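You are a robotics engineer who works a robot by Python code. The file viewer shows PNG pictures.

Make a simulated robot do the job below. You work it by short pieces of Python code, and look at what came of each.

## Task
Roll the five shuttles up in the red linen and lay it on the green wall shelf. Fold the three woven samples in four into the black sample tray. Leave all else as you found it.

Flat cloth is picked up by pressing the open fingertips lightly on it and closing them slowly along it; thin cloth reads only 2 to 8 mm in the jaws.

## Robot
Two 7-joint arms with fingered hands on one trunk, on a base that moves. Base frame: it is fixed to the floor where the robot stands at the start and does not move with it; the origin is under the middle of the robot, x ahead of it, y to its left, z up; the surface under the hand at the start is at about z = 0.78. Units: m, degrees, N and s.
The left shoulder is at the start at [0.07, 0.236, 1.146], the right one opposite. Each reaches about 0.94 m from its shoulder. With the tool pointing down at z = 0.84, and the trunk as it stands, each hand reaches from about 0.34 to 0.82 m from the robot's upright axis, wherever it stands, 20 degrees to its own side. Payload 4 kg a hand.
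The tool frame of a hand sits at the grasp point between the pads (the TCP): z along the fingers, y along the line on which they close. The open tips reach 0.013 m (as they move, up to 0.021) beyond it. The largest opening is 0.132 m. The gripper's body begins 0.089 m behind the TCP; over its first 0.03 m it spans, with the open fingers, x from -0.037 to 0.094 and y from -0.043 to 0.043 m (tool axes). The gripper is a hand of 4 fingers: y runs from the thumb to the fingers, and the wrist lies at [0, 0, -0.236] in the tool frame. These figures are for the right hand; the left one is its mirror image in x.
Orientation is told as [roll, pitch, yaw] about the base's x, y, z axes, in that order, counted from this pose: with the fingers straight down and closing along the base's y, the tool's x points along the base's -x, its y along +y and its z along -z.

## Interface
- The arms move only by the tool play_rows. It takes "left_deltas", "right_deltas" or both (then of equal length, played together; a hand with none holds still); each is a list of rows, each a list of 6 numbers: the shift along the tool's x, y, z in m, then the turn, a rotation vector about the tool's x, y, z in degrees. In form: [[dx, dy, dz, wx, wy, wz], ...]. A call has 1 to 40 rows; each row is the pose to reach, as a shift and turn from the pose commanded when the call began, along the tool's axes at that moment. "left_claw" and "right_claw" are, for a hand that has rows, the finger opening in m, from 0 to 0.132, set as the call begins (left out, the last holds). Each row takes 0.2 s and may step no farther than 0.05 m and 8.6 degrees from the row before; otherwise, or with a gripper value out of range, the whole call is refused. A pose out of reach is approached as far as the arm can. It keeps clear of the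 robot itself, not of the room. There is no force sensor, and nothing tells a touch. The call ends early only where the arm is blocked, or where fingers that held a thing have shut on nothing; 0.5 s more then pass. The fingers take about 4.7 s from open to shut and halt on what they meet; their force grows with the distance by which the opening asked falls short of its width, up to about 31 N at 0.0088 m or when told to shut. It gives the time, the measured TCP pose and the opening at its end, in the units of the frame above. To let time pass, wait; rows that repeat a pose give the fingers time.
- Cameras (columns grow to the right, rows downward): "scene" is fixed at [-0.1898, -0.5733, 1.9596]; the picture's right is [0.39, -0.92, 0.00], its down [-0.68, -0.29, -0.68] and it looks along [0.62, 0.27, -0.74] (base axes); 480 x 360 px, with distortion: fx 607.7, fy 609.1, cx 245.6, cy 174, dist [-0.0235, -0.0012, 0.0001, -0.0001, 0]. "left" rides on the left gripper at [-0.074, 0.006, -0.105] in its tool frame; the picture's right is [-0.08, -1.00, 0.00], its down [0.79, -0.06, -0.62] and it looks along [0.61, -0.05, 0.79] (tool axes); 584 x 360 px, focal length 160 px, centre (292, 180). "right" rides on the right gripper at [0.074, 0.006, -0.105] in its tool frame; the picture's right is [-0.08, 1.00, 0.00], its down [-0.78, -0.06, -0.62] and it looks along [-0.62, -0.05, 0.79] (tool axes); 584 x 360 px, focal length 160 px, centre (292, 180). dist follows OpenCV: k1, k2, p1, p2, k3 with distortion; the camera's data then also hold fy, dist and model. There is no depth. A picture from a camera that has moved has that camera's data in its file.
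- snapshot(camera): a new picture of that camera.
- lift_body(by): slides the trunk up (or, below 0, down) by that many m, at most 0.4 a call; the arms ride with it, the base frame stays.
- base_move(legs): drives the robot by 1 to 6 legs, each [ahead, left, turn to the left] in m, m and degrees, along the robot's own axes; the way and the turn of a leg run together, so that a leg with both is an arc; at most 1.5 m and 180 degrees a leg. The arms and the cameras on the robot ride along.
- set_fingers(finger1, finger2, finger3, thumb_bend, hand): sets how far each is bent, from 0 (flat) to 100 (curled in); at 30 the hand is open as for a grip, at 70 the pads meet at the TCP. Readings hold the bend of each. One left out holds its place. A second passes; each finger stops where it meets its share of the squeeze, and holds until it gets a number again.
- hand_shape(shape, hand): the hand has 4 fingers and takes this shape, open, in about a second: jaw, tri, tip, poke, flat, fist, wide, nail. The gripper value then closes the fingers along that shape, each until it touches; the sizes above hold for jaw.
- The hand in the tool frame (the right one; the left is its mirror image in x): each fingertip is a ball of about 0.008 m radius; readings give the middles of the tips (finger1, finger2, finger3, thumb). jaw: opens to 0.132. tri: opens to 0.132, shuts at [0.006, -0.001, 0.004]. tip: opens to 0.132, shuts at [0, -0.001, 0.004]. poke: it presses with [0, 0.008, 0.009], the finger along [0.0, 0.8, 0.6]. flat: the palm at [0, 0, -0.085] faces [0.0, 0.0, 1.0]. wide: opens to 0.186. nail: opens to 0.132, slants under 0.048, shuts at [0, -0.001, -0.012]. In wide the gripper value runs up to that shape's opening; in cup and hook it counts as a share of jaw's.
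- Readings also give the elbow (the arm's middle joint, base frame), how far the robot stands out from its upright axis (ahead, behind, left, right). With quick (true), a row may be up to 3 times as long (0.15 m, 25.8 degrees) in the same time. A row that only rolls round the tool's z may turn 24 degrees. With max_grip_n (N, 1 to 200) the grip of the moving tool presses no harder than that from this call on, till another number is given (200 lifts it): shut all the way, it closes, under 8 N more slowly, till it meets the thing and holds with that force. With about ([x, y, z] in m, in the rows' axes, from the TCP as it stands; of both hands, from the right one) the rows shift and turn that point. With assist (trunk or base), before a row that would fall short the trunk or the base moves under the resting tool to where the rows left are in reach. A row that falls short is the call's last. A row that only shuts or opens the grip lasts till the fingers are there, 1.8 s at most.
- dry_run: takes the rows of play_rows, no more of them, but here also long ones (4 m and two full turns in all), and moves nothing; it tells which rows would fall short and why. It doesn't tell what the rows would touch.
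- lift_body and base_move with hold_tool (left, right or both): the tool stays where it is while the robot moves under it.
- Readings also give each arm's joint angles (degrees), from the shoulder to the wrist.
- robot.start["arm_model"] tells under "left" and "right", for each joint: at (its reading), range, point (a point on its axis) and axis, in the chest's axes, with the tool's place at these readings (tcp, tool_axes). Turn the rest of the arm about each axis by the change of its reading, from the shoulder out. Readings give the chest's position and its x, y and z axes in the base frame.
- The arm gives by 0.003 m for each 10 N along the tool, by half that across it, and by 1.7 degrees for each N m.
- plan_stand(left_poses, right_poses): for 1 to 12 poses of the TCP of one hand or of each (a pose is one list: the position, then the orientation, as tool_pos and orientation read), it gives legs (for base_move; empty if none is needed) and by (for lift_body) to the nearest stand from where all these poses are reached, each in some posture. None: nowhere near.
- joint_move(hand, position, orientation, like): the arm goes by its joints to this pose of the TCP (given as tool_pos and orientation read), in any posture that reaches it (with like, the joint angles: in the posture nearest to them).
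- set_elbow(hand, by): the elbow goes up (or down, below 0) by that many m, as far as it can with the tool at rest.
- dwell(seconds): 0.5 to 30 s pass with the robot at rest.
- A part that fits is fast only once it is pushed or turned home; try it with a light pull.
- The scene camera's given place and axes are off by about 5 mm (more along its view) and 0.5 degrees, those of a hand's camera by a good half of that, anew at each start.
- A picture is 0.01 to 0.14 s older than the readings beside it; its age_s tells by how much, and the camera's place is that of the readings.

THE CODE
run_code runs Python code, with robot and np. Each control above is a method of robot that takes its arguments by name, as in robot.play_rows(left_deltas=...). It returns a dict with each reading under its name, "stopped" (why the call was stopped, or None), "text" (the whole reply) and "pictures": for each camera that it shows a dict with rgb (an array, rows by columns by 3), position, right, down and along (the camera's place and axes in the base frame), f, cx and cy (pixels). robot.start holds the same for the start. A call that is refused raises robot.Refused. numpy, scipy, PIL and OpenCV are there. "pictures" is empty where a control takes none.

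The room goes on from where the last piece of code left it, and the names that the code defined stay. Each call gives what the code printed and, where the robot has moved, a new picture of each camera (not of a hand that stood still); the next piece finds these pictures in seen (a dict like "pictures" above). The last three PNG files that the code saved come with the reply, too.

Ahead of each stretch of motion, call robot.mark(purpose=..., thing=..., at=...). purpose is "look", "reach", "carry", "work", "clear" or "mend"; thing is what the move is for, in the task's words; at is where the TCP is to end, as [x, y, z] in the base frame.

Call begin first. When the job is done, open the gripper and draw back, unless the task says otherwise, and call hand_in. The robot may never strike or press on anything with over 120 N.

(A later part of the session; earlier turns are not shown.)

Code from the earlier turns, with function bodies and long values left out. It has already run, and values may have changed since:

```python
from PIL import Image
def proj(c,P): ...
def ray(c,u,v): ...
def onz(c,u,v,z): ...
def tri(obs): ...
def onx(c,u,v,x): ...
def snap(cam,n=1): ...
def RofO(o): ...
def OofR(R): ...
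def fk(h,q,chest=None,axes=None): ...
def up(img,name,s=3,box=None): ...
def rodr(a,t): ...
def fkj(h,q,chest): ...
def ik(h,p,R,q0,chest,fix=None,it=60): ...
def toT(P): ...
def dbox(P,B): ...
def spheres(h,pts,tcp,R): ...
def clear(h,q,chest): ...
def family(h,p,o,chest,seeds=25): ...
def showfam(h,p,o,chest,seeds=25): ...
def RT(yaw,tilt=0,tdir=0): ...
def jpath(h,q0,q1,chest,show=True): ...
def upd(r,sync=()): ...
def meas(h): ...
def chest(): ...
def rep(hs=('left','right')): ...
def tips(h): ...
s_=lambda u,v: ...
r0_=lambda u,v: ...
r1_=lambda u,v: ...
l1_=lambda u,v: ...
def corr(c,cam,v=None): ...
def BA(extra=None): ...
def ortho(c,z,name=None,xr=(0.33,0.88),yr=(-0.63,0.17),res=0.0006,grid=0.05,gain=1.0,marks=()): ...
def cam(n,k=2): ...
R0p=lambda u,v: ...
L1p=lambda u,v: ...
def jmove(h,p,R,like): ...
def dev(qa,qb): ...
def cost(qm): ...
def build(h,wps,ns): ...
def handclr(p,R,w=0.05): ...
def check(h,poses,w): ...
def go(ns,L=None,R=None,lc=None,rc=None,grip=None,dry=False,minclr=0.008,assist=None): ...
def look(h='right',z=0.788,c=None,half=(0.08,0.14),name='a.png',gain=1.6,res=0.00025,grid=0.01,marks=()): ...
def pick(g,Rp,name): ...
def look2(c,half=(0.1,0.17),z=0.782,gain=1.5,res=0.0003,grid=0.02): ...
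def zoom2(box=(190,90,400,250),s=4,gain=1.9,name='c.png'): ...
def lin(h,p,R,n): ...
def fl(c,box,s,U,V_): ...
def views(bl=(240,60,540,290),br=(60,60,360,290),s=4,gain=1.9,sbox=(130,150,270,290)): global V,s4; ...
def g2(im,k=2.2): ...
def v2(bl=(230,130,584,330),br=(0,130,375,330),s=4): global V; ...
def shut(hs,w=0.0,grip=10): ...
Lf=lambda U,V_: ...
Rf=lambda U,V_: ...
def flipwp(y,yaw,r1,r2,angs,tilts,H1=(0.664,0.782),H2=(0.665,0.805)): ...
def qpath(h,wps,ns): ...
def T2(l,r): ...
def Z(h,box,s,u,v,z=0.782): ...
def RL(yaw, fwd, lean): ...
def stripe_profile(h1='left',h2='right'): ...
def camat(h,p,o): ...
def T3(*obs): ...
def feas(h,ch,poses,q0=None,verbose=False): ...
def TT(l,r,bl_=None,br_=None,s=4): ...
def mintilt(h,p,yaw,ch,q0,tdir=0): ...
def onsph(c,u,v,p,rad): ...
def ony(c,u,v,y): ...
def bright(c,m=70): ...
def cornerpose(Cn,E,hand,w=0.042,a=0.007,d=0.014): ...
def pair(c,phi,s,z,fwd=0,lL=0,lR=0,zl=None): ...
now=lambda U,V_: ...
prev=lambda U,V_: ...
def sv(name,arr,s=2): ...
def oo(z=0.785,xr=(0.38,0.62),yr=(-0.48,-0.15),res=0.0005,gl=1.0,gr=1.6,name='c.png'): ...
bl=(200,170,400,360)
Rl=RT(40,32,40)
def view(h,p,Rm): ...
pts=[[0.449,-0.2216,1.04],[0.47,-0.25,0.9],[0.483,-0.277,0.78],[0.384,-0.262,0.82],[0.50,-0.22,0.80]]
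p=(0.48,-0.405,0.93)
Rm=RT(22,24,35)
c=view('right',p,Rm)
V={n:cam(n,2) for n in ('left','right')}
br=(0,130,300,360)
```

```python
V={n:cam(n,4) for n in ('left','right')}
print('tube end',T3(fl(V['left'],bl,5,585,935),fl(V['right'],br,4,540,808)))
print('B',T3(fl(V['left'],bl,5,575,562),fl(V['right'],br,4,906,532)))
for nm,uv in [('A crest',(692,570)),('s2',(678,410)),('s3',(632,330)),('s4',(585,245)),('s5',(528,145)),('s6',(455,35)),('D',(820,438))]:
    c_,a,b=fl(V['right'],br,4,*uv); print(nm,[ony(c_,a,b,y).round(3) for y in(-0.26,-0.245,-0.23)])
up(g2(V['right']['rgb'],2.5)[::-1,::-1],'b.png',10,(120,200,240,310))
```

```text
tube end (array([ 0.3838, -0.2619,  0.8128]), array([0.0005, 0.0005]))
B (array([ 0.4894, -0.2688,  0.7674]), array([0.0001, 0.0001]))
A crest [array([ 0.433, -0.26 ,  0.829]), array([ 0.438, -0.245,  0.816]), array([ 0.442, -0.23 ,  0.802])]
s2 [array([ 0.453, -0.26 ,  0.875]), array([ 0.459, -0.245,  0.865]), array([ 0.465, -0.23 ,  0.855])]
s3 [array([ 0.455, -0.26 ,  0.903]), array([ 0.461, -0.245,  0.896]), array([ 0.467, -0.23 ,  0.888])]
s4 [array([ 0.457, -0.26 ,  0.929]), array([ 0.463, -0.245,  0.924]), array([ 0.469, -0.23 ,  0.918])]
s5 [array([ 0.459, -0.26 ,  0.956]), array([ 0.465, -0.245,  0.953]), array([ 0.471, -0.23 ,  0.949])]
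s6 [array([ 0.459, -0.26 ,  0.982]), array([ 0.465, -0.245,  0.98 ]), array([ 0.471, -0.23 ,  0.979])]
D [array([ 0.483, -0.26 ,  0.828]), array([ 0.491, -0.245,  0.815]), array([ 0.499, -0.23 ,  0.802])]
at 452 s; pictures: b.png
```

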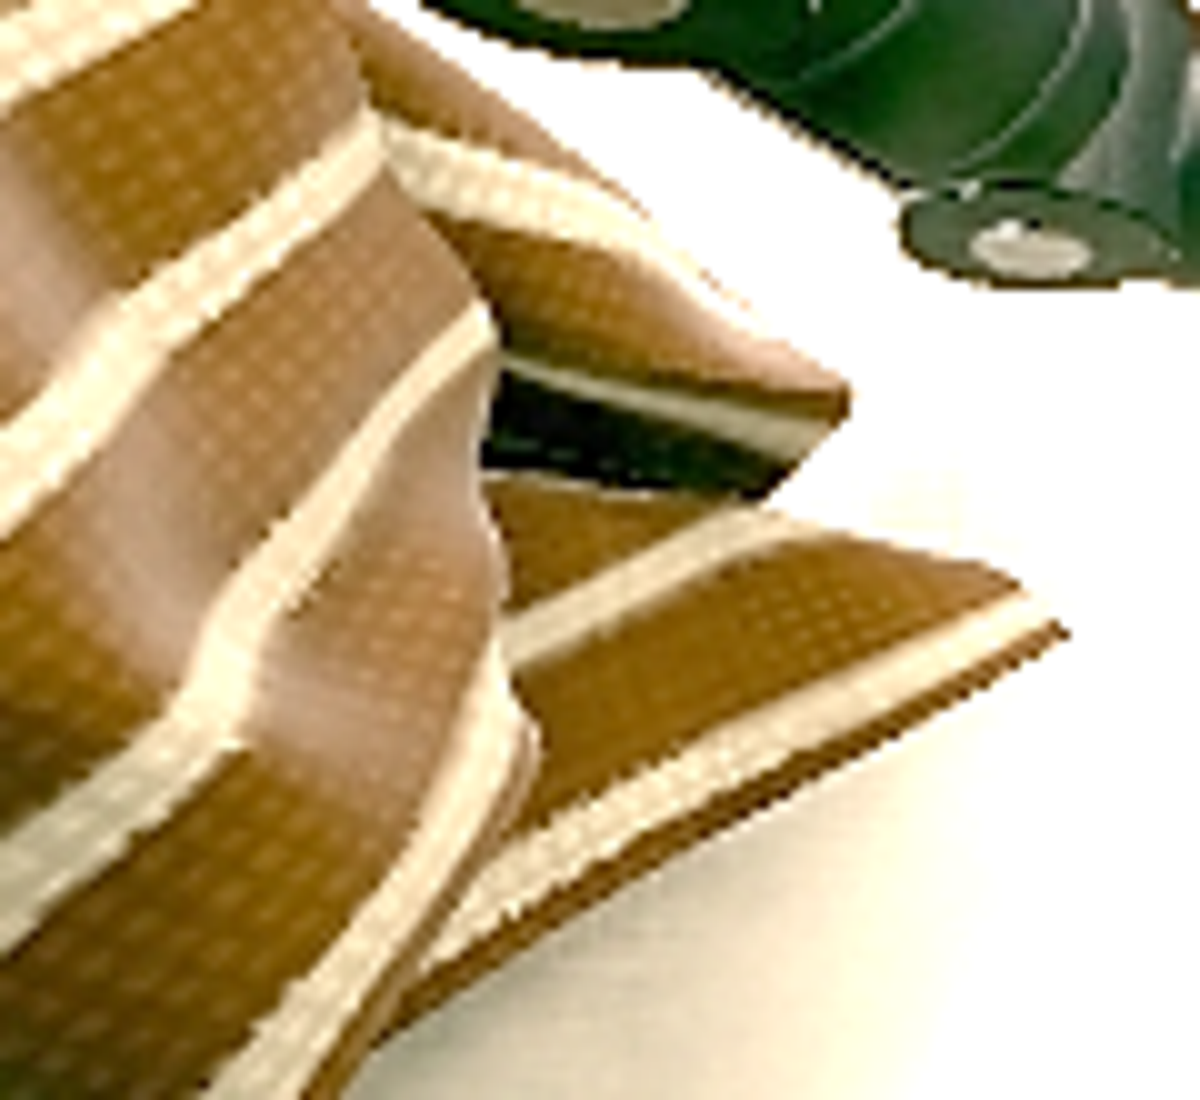

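```python
robot.mark(purpose='mend',thing='brown woven sample',at=[0.48,-0.22,1.085])
go([14],L=[((0.48,-0.22,1.085),RT(95,22))],dry=True)
```

```text
left n 14 step 0.006 9.1 min clr arm/shelf,arm/wall,hand/shelf,hand/wall [0.094 0.331 0.07  0.309] ikfail [0, 1, 2, 3, 4, 5, 6, 7] q_end [  13.   -2.   -5.  122.   -8. -114. -164.]
at 452 s; pictures: scene
```

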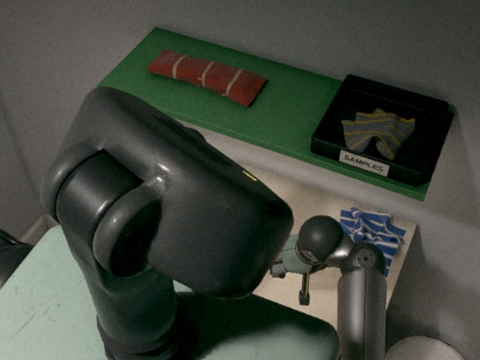

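```python
go([14],L=[((0.475,-0.225,1.08),RT(105,25))])
import time; time.sleep(1.5)
V={n:cam(n,3) for n in ('left','right')}
bl=(150,130,450,360); br=(0,130,300,360)
up(g2(V['left']['rgb'],1.5)[::-1,::-1],'a.png',4,bl); up(g2(V['right']['rgb'],1.8)[::-1,::-1],'b.png',4,br)
```

```text
left n 14 step 0.005 8.0 min clr arm/shelf,arm/wall,hand/shelf,hand/wall [0.102 0.34  0.075 0.314] ikfail [0, 1, 2, 3] q_end [  10.   -4.   -3.  124.  -15. -110. -149.]
left p [ 0.4746 -0.2272  1.0804] o [-24.3, 6.0, 103.5] err [-0.4 -2.2  0.4] [ 0.3  0.  -0.1] w 0.0 q [  10   -2   -6  125  -11 -110 -150] clr [0.105 0.343]
t 455.4 base [-0.0625, -0.4107, 0.1] chest [-0.0581, -0.4081, 1.4047]
at 458 s; pictures: scene, left, a.png, b.png
```

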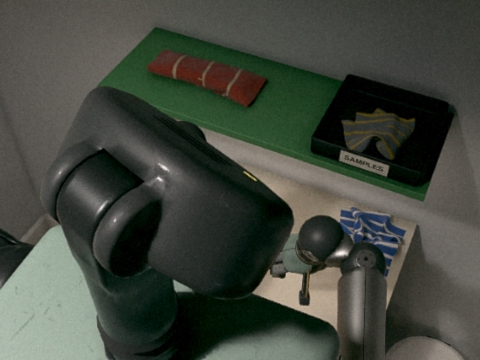

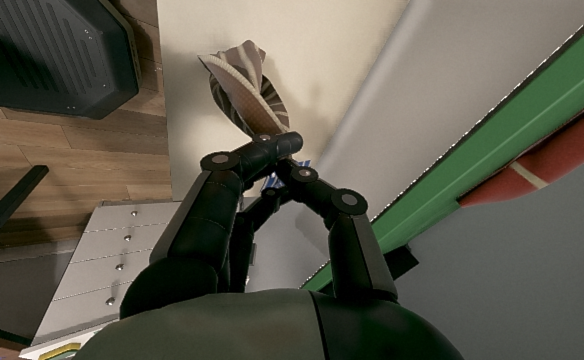

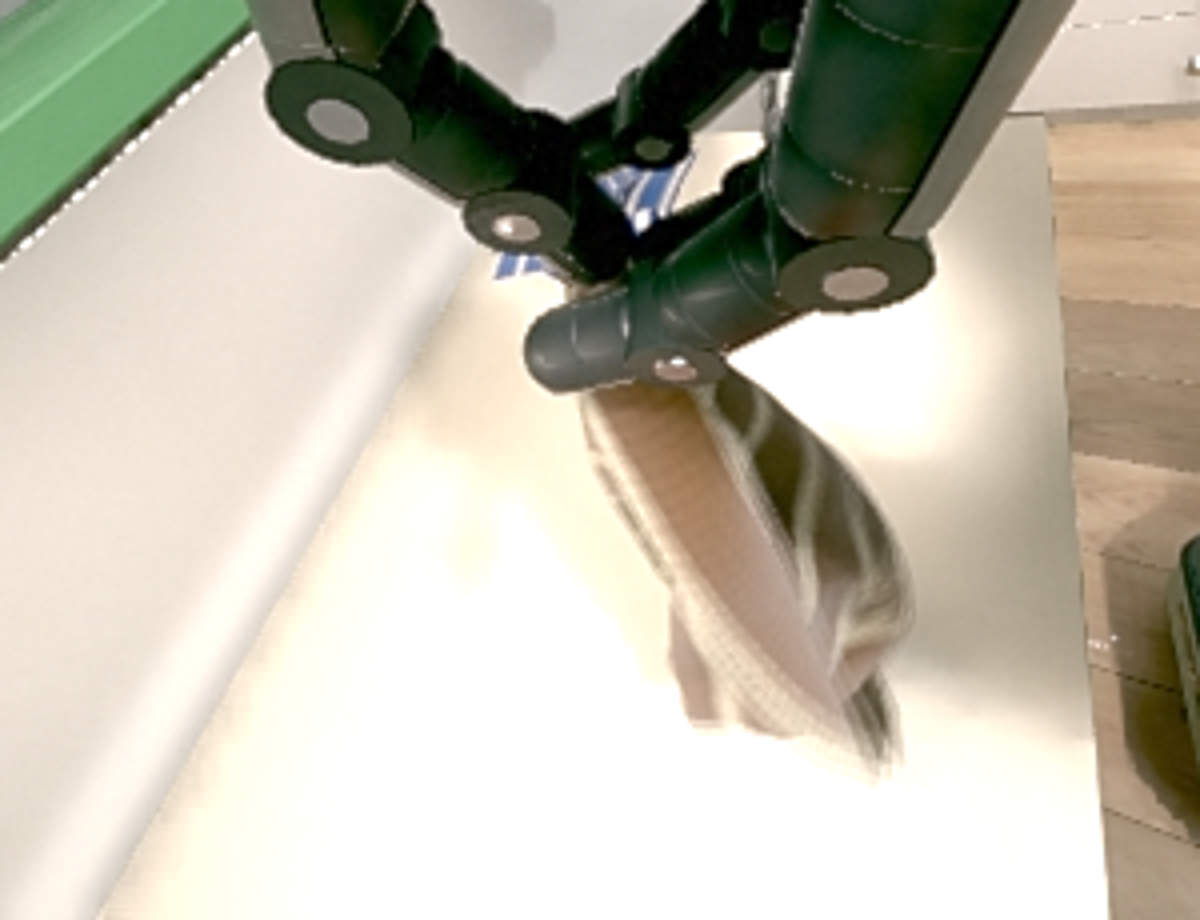

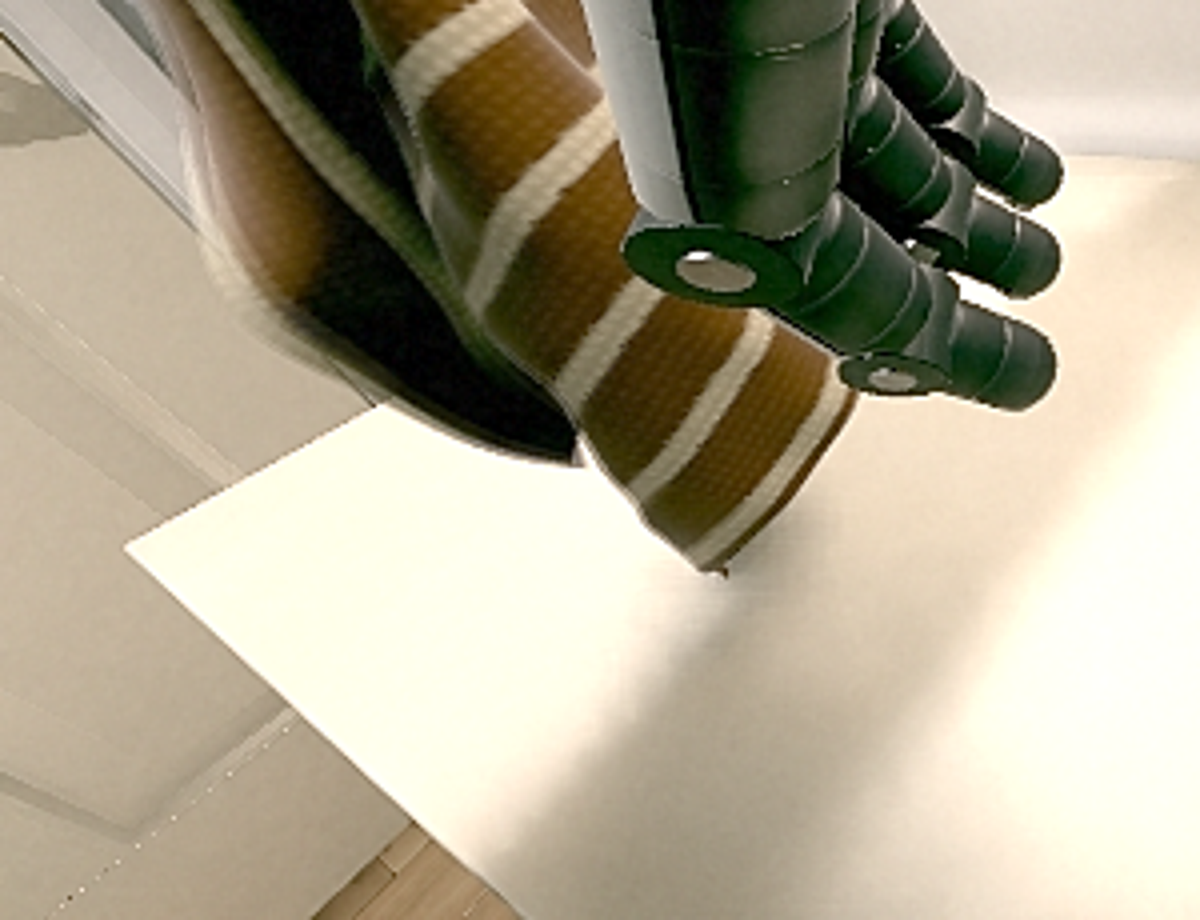

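```python
ims=[]
for i in range(6):
    a=snap('left',1); b=snap('right',1)
    A=Image.fromarray(np.clip(g2(a['rgb'],1.3)[::-1,::-1],0,255).astype(np.uint8)).crop((260,180,440,360)).resize((360,360),Image.BICUBIC)
    B=Image.fromarray(np.clip(g2(b['rgb'],2.2)[::-1,::-1],0,255).astype(np.uint8)).crop((0,60,260,320)).resize((360,360),Image.BICUBIC)
    ims.append(np.hstack([np.array(A),np.array(B)]))
Image.fromarray(np.vstack([np.hstack(ims[0:2]),np.hstack(ims[2:4]),np.hstack(ims[4:6])])).save('c.png')
```

```text
at 458 s; pictures: c.png
```

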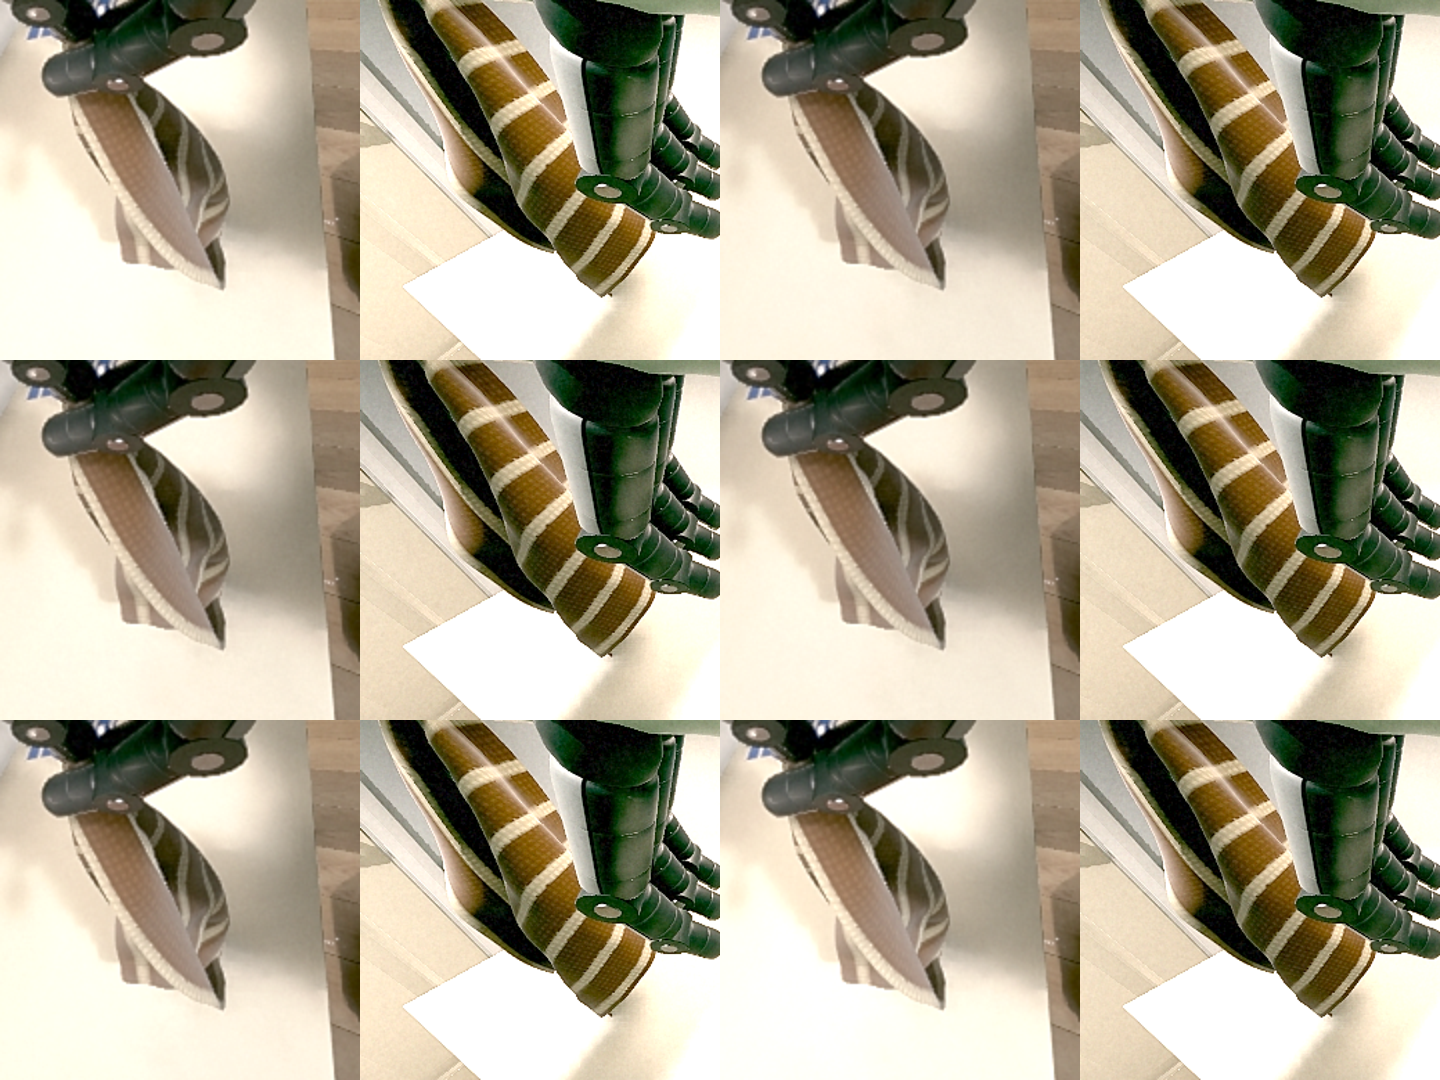

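```python
V={n:cam(n,5) for n in ('left','right')}
bl=(280,200,420,340); br=(20,60,260,300)
up(np.asarray(V['left']['rgb'])[::-1,::-1]*1.15,'a.png',8,bl); up(g2(V['right']['rgb'],2.6)[::-1,::-1],'b.png',5,br)
print(V['left']['position'],V['right']['position'])
```

```text
[ 0.41098819 -0.15952466  1.16440596] [ 0.38074465 -0.45194312  0.99752079]
at 458 s; pictures: a.png, b.png
```

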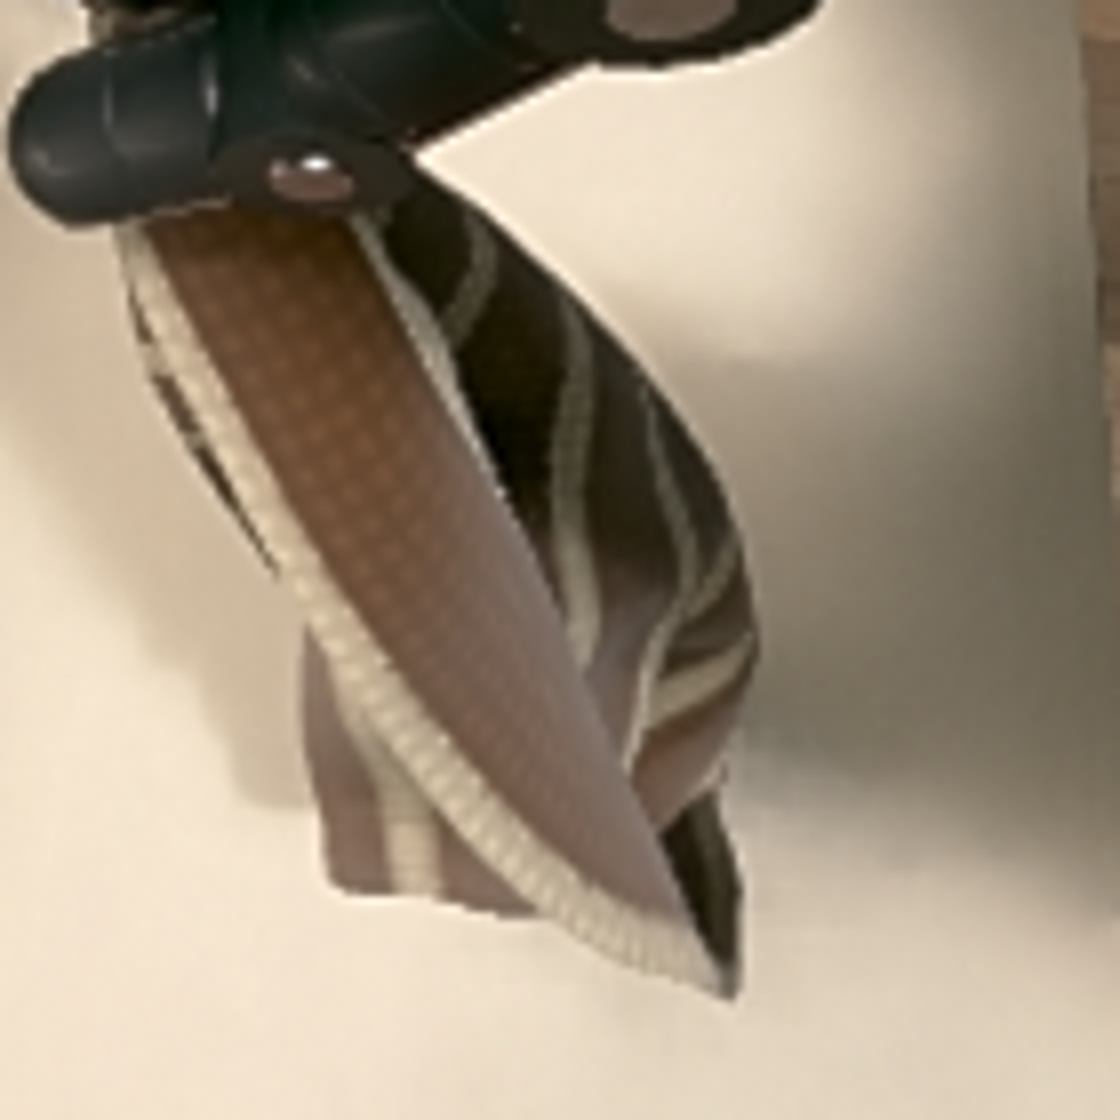

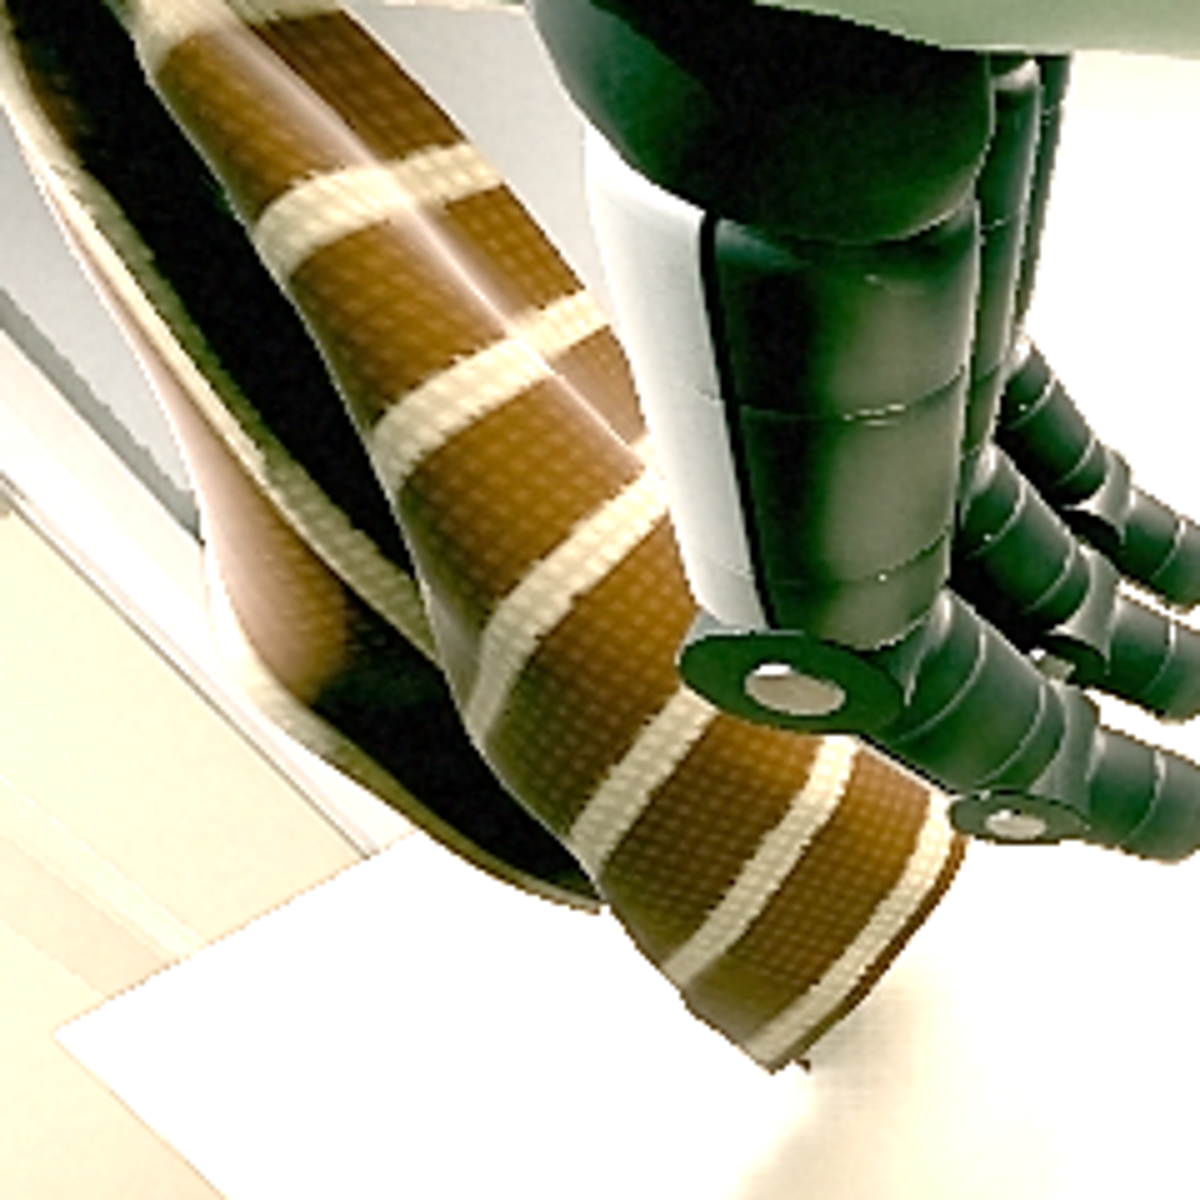

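```python
pin=tips('left')[[1,3]].mean(0); print(pin)
for nm,l,r in [('D',(732,1000),(602,910)),('B?',(335,888),(808,1068)),('B?2',(732,1000),(808,1068)),('tube',(725,770),(772,1072)),('D?',(335,888),(602,910))]:
    p,e=T3(fl(V['left'],bl,8,*l),fl(V['right'],br,5,*r)); print(nm,p,e,np.linalg.norm(p-pin).round(3))
c_,a,b=fl(V['right'],br,5,808,1068)
for z in (0.775,0.78,0.79,0.80,0.82):
    P_=onz(c_,a,b,z); u,v=proj(V['left'],P_); print(z,P_.round(3),np.linalg.norm(P_-pin).round(3),((584-u-bl[0])*8).round(),((360-v-bl[1])*8).round())
c_,a,b=fl(V['right'],br,5,965,840)
for z in (0.80,0.82,0.84,0.86,0.88):
    P_=onz(c_,a,b,z); u,v=proj(V['left'],P_); print('Acrest',z,P_.round(3),np.linalg.norm(P_-pin).round(3),((584-u-bl[0])*8).round(),((360-v-bl[1])*8).round())
```

```text
[ 0.46725118 -0.22966332  1.07249798]
D [ 0.4437 -0.1759  0.8387] [0.0069 0.0069] 0.241
B? [ 0.5016 -0.1686  0.7407] [0.0357 0.0357] 0.339
B?2 [ 0.4537 -0.181   0.7438] [0.0094 0.0094] 0.333
tube [ 0.4447 -0.2169  0.7862] [0.0008 0.0008] 0.287
D? [ 0.4805 -0.165   0.839 ] [0.0276 0.0276] 0.243
0.775 [ 0.453 -0.215  0.775] 0.298 686.0 774.0
0.78 [ 0.451 -0.221  0.78 ] 0.293 693.0 745.0
0.79 [ 0.448 -0.231  0.79 ] 0.283 706.0 687.0
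0.8 [ 0.445 -0.242  0.8  ] 0.274 720.0 629.0
0.82 [ 0.438 -0.263  0.82 ] 0.256 747.0 510.0
Acrest 0.8 [ 0.525 -0.222  0.8  ] 0.279 365.0 621.0
Acrest 0.82 [ 0.511 -0.246  0.82 ] 0.257 420.0 513.0
Acrest 0.84 [ 0.496 -0.269  0.84 ] 0.238 477.0 400.0
Acrest 0.86 [ 0.481 -0.292  0.86 ] 0.222 536.0 283.0
Acrest 0.88 [ 0.467 -0.315  0.88 ] 0.211 598.0 160.0
at 458 s; pictures: none, as the robot has not moved
```

```python
robot.mark(purpose='mend',thing='brown woven sample',at=[0.465,-0.37,1.095])
pr=(0.52,-0.55,0.93); Rr=RT(14,22,35)
c=view('right',pr,Rr); print(c['position'].round(3),[np.round(proj(c,np.array(P_)+[0.015,-0.15,0.05])).tolist() for P_ in pts])
go([15],L=[((0.465,-0.37,1.095),RT(180,25))],R=[(pr,Rr)],dry=True)
```

```text
[ 0.42  -0.584  1.003] [[1063.0, 508.0], [489.0, 162.0], [381.0, 92.0], [540.0, -34.0], [416.0, 117.0]]
  left n 15 step 0.015 7.5 min clr arm/shelf,arm/wall,hand/shelf,hand/wall [0.102 0.34  0.073 0.309] ikfail [] q_end [  22.    5.  -37.  118.    5. -114.  -57.]
  right n 15 step 0.015 0.8 min clr arm/shelf,arm/wall,hand/shelf,hand/wall [0.063 0.272 0.11  0.243] ikfail [] q_end [ 19. -12.  20.  90. -78. -90. -43.]
at 458 s; pictures: scene
```

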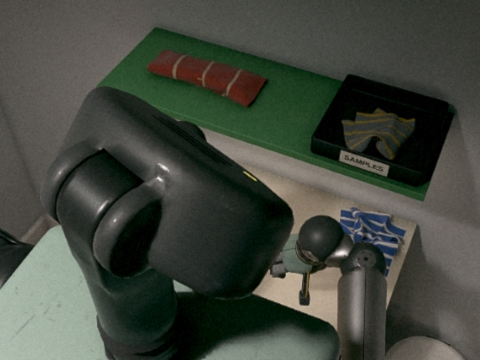

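```python
go([15],L=[((0.465,-0.37,1.095),RT(180,25))],R=[(pr,RT(18,22,35))])
time.sleep(2.0)
V={n:cam(n,2) for n in ('left','right')}
bl=(200,170,400,360); br=(0,100,280,360)
up(g2(V['left']['rgb'],1.4)[::-1,::-1],'a.png',5,bl); up(g2(V['right']['rgb'],2.2)[::-1,::-1],'b.png',4,br)
```

```text
left n 15 step 0.015 7.5 min clr arm/shelf,arm/wall,hand/shelf,hand/wall [0.102 0.34  0.073 0.309] ikfail [] q_end [  22.    5.  -37.  118.    5. -114.  -57.]
  right n 15 step 0.015 0.4 min clr arm/shelf,arm/wall,hand/shelf,hand/wall [0.063 0.272 0.108 0.242] ikfail [] q_end [ 19. -12.  20.  89. -81. -90. -45.]
left p [ 0.4643 -0.3722  1.0949] o [-0.1, 25.1, 179.8] err [-0.7 -2.2 -0.1] [ 0.1 -0.1 -0.2] w 0.0 q [  23    5  -38  118    6 -113  -57] clr [0.113 0.348]
right p [ 0.5199 -0.552   0.9301] o [6.8, -21.2, 16.7] err [-0.1 -2.   0.1] [ 0.1 -0.2 -0. ] w 0.0414 q [ 20 -11  19  88 -85 -88 -40] clr [0.065 0.274]
t 462.1 base [-0.0625, -0.4107, 0.1] chest [-0.0578, -0.4085, 1.4049]
at 463 s; pictures: scene, right, left, a.png, b.png
```

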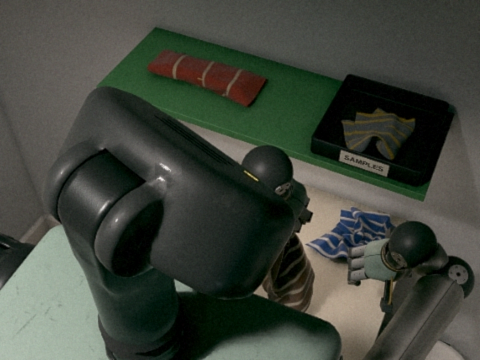

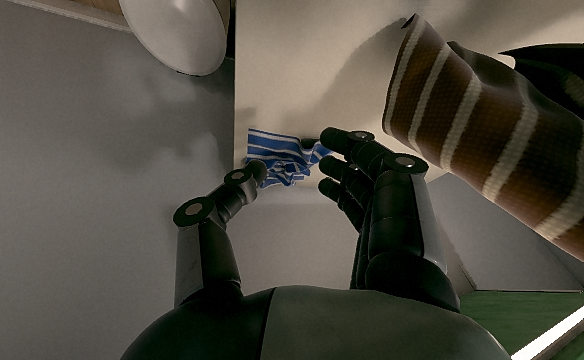

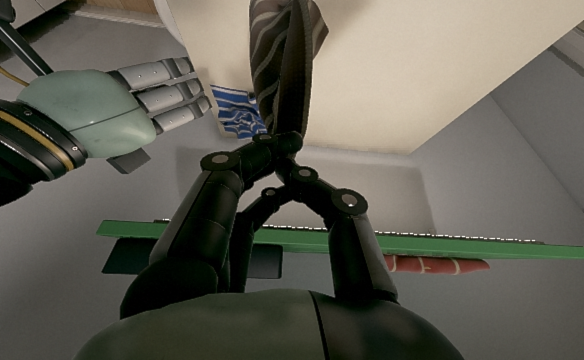

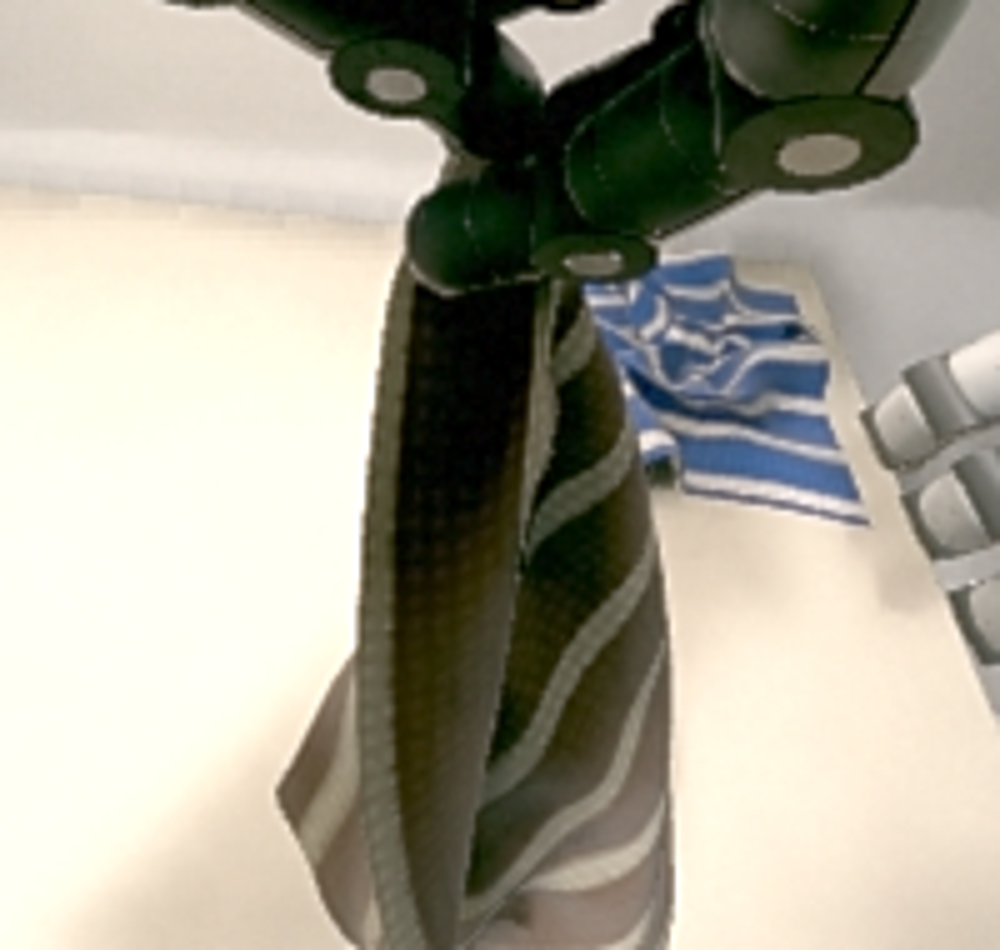

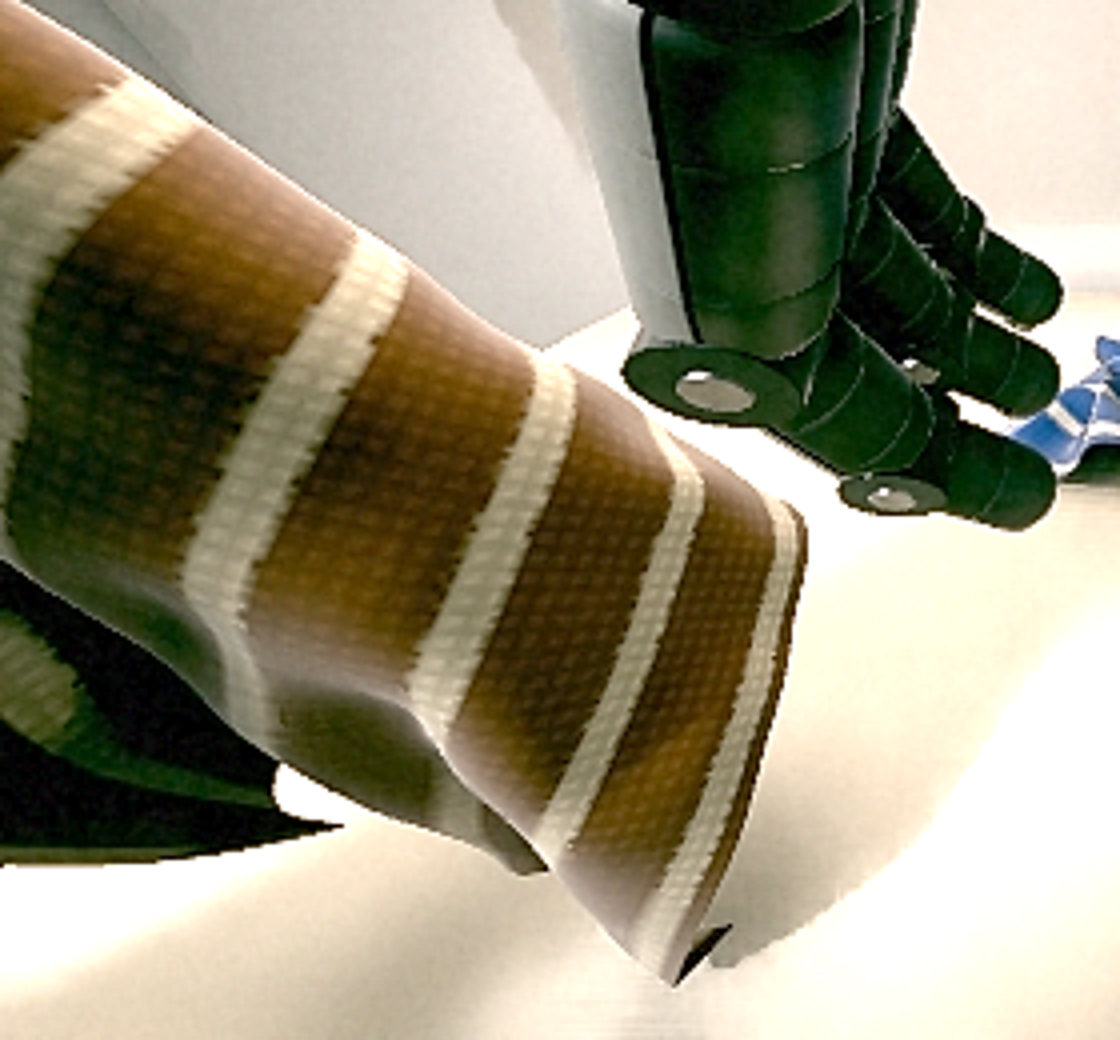

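```python
V={n:cam(n,3) for n in ('left','right','scene')}
up(g2(V['scene']['rgb'],2.0),'c.png',8,(250,210,350,330))
cR=V['right']
for nm,uv in [('D',(342,825)),('B',(730,925)),('crest',(678,985)),('farcrest',(805,520)),('lobe',(530,875))]:
    c_,a,b=fl(cR,br,4,*uv); print(nm,[ (ony(c_,a,b,y).round(3).tolist(), round(float(np.linalg.norm(ony(c_,a,b,y)-tips('left')[[1,3]].mean(0))),3)) for y in(-0.42,-0.40,-0.38,-0.36)])
ch=chest()
for y in(-0.34,-0.31,-0.28,-0.25):
    print(y,feas('right',ch,[((0.46,y-0.08,0.86),RT(0)),((0.43,y,0.83),RT(0)),((0.43,y,0.79),RT(0))]))
```

```text
D [([0.426, -0.42, 0.889], 0.21), ([0.427, -0.4, 0.876], 0.22), ([0.428, -0.38, 0.863], 0.232), ([0.428, -0.36, 0.849], 0.247)]
B [([0.443, -0.42, 0.778], 0.317), ([0.446, -0.4, 0.752], 0.341), ([0.449, -0.38, 0.726], 0.366), ([0.451, -0.36, 0.7], 0.393)]
crest [([0.43, -0.42, 0.784], 0.312), ([0.431, -0.4, 0.758], 0.336), ([0.432, -0.38, 0.733], 0.36), ([0.433, -0.36, 0.708], 0.386)]
farcrest [([0.522, -0.42, 0.858], 0.243), ([0.534, -0.4, 0.841], 0.26), ([0.546, -0.38, 0.825], 0.279), ([0.557, -0.36, 0.808], 0.299)]
lobe [([0.432, -0.42, 0.848], 0.249), ([0.434, -0.4, 0.83], 0.264), ([0.435, -0.38, 0.812], 0.281), ([0.437, -0.36, 0.794], 0.3)]
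-0.34 ['ok 0.074 q4 69 q6 -96', 'ok 0.114 q4 61 q6 -87', 'ok 0.133 q4 53 q6 -77']
-0.31 ['ok 0.075 q4 66 q6 -94', 'ok 0.115 q4 56 q6 -84', 'ok 0.134 q4 47 q6 -75']
-0.28 ['ok 0.076 q4 62 q6 -92', 'ok 0.116 q4 50 q6 -82', 'ok 0.135 q4 40 q6 -73']
-0.25 ['ok 0.077 q4 57 q6 -89', 'ok 0.117 q4 42 q6 -79', 'NO 0.136 q4 32 q6 -70']
at 463 s; pictures: c.png
```

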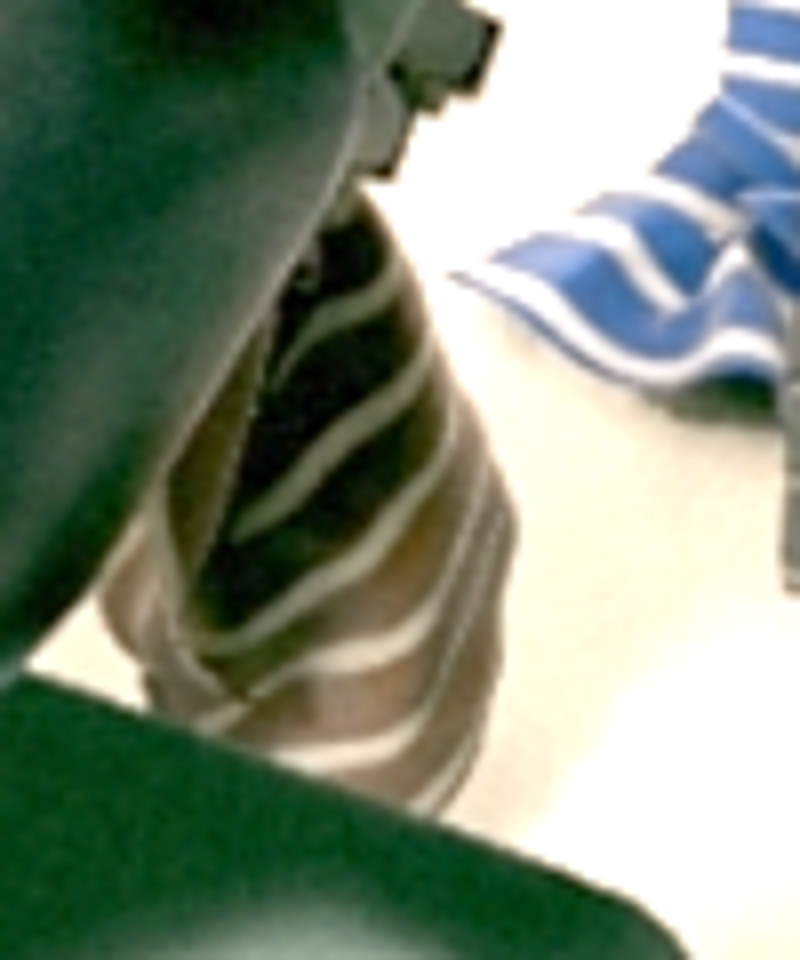

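```python
robot.mark(purpose='mend',thing='brown woven sample',at=[0.48,-0.135,0.82])
go([5,5,6],L=[((0.47,-0.315,1.03),RT(180,17)),((0.475,-0.22,0.925),RT(183,8)),((0.48,-0.135,0.82),RT(185,1))],
   R=[((0.515,-0.545,0.93),RT(16,20,35)),((0.49,-0.49,0.91),RT(8,10,35)),((0.455,-0.40,0.865),RT(0,3))])
V={n:cam(n,3) for n in ('left','right')}
bl=(250,150,584,360); br=(0,150,340,360)
up(V['left']['rgb'][::-1,::-1],'a.png',3.5,bl); up(g2(V['right']['rgb'],1.6)[::-1,::-1],'b.png',3.5,br)
oo(xr=(0.36,0.62),yr=(-0.46,-0.08),res=0.0006)
```

```text
left n 16 step 0.031 2.1 min clr arm/shelf,arm/wall,hand/shelf,hand/wall [0.079 0.302 0.081 0.305] ikfail [] q_end [ 13.   1.   4.  80.   6. -92. -95.]
  right n 16 step 0.024 3.1 min clr arm/shelf,arm/wall,hand/shelf,hand/wall [0.063 0.272 0.108 0.242] ikfail [] q_end [ 22. -11. -16.  71. -62. -95.  -9.]
DRY: right hand would fall short: row 4, 5, 6, 7, 8, 9, 10, 11, 12, 13, 14 (row 4: the arm would meet the robot's body; short by 0.004 m and 2.0 degrees; the last pose is in reach with the trunk moved by -0.25 m; with assist the robot looks for a place from which the rows are in reach)
left fingertips at the last pose, as now bent (base frame): [[0.457, -0.138, 0.817], [0.482, -0.155, 0.815], [0.503, -0.13, 0.818], [0.48, -0.139, 0.82]]
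right fingertips at the last pose, as now bent (base frame): [[0.433, -0.372, 0.858], [0.456, -0.372, 0.861], [0.479, -0.372, 0.862], [0.456, -0.432, 0.861]]
Traceback (most recent call last):
  File "code241", line 3, in <module>
    go([5,5,6],L=[((0.47,-0.315,1.03),RT(180,17)),((0.475,-0.22,0.925),RT(183,8)),((0.48,-0.135,0.82),RT(185,1))],
    ~~^^^^^^^^^^^^^^^^^^^^^^^^^^^^^^^^^^^^^^^^^^^^^^^^^^^^^^^^^^^^^^^^^^^^^^^^^^^^^^^^^^^^^^^^^^^^^^^^^^^^^^^^^^^^
  File "code19", line 40, in go
    if not okk: raise RuntimeError('plan not ok, nothing moved')
                ^^^^^^^^^^^^^^^^^^^^^^^^^^^^^^^^^^^^^^^^^^^^^^^^
RuntimeError: plan not ok, nothing moved
at 463 s; pictures: scene
```

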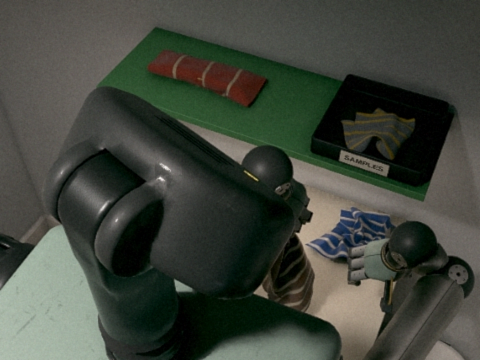

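```python
go([5,5,6],L=[((0.47,-0.315,1.03),RT(180,17)),((0.475,-0.22,0.925),RT(183,8)),((0.48,-0.135,0.82),RT(185,1))])
V={n:cam(n,3) for n in ('left','right')}
bl=(250,150,584,360); br=(60,160,300,330)
up(V['left']['rgb'][::-1,::-1],'a.png',3.5,bl); up(g2(V['right']['rgb'],1.6)[::-1,::-1],'b.png',5,br)
oo(xr=(0.36,0.62),yr=(-0.46,-0.08),res=0.0006)
```

```text
left n 16 step 0.031 2.1 min clr arm/shelf,arm/wall,hand/shelf,hand/wall [0.079 0.302 0.081 0.305] ikfail [] q_end [ 13.   1.   4.  80.   6. -92. -95.]
left p [ 0.4794 -0.1362  0.8202] o [0.1, 1.0, -175.0] err [-0.6 -1.2  0.2] [-0. -0. -0.] w 0.0 q [ 12   1   4  80   3 -92 -92] clr [0.085 0.303]
t 466.4 base [-0.0625, -0.4107, 0.1] chest [-0.0576, -0.408, 1.4049]
at 466 s; pictures: scene, left, a.png, b.png, c.png
```

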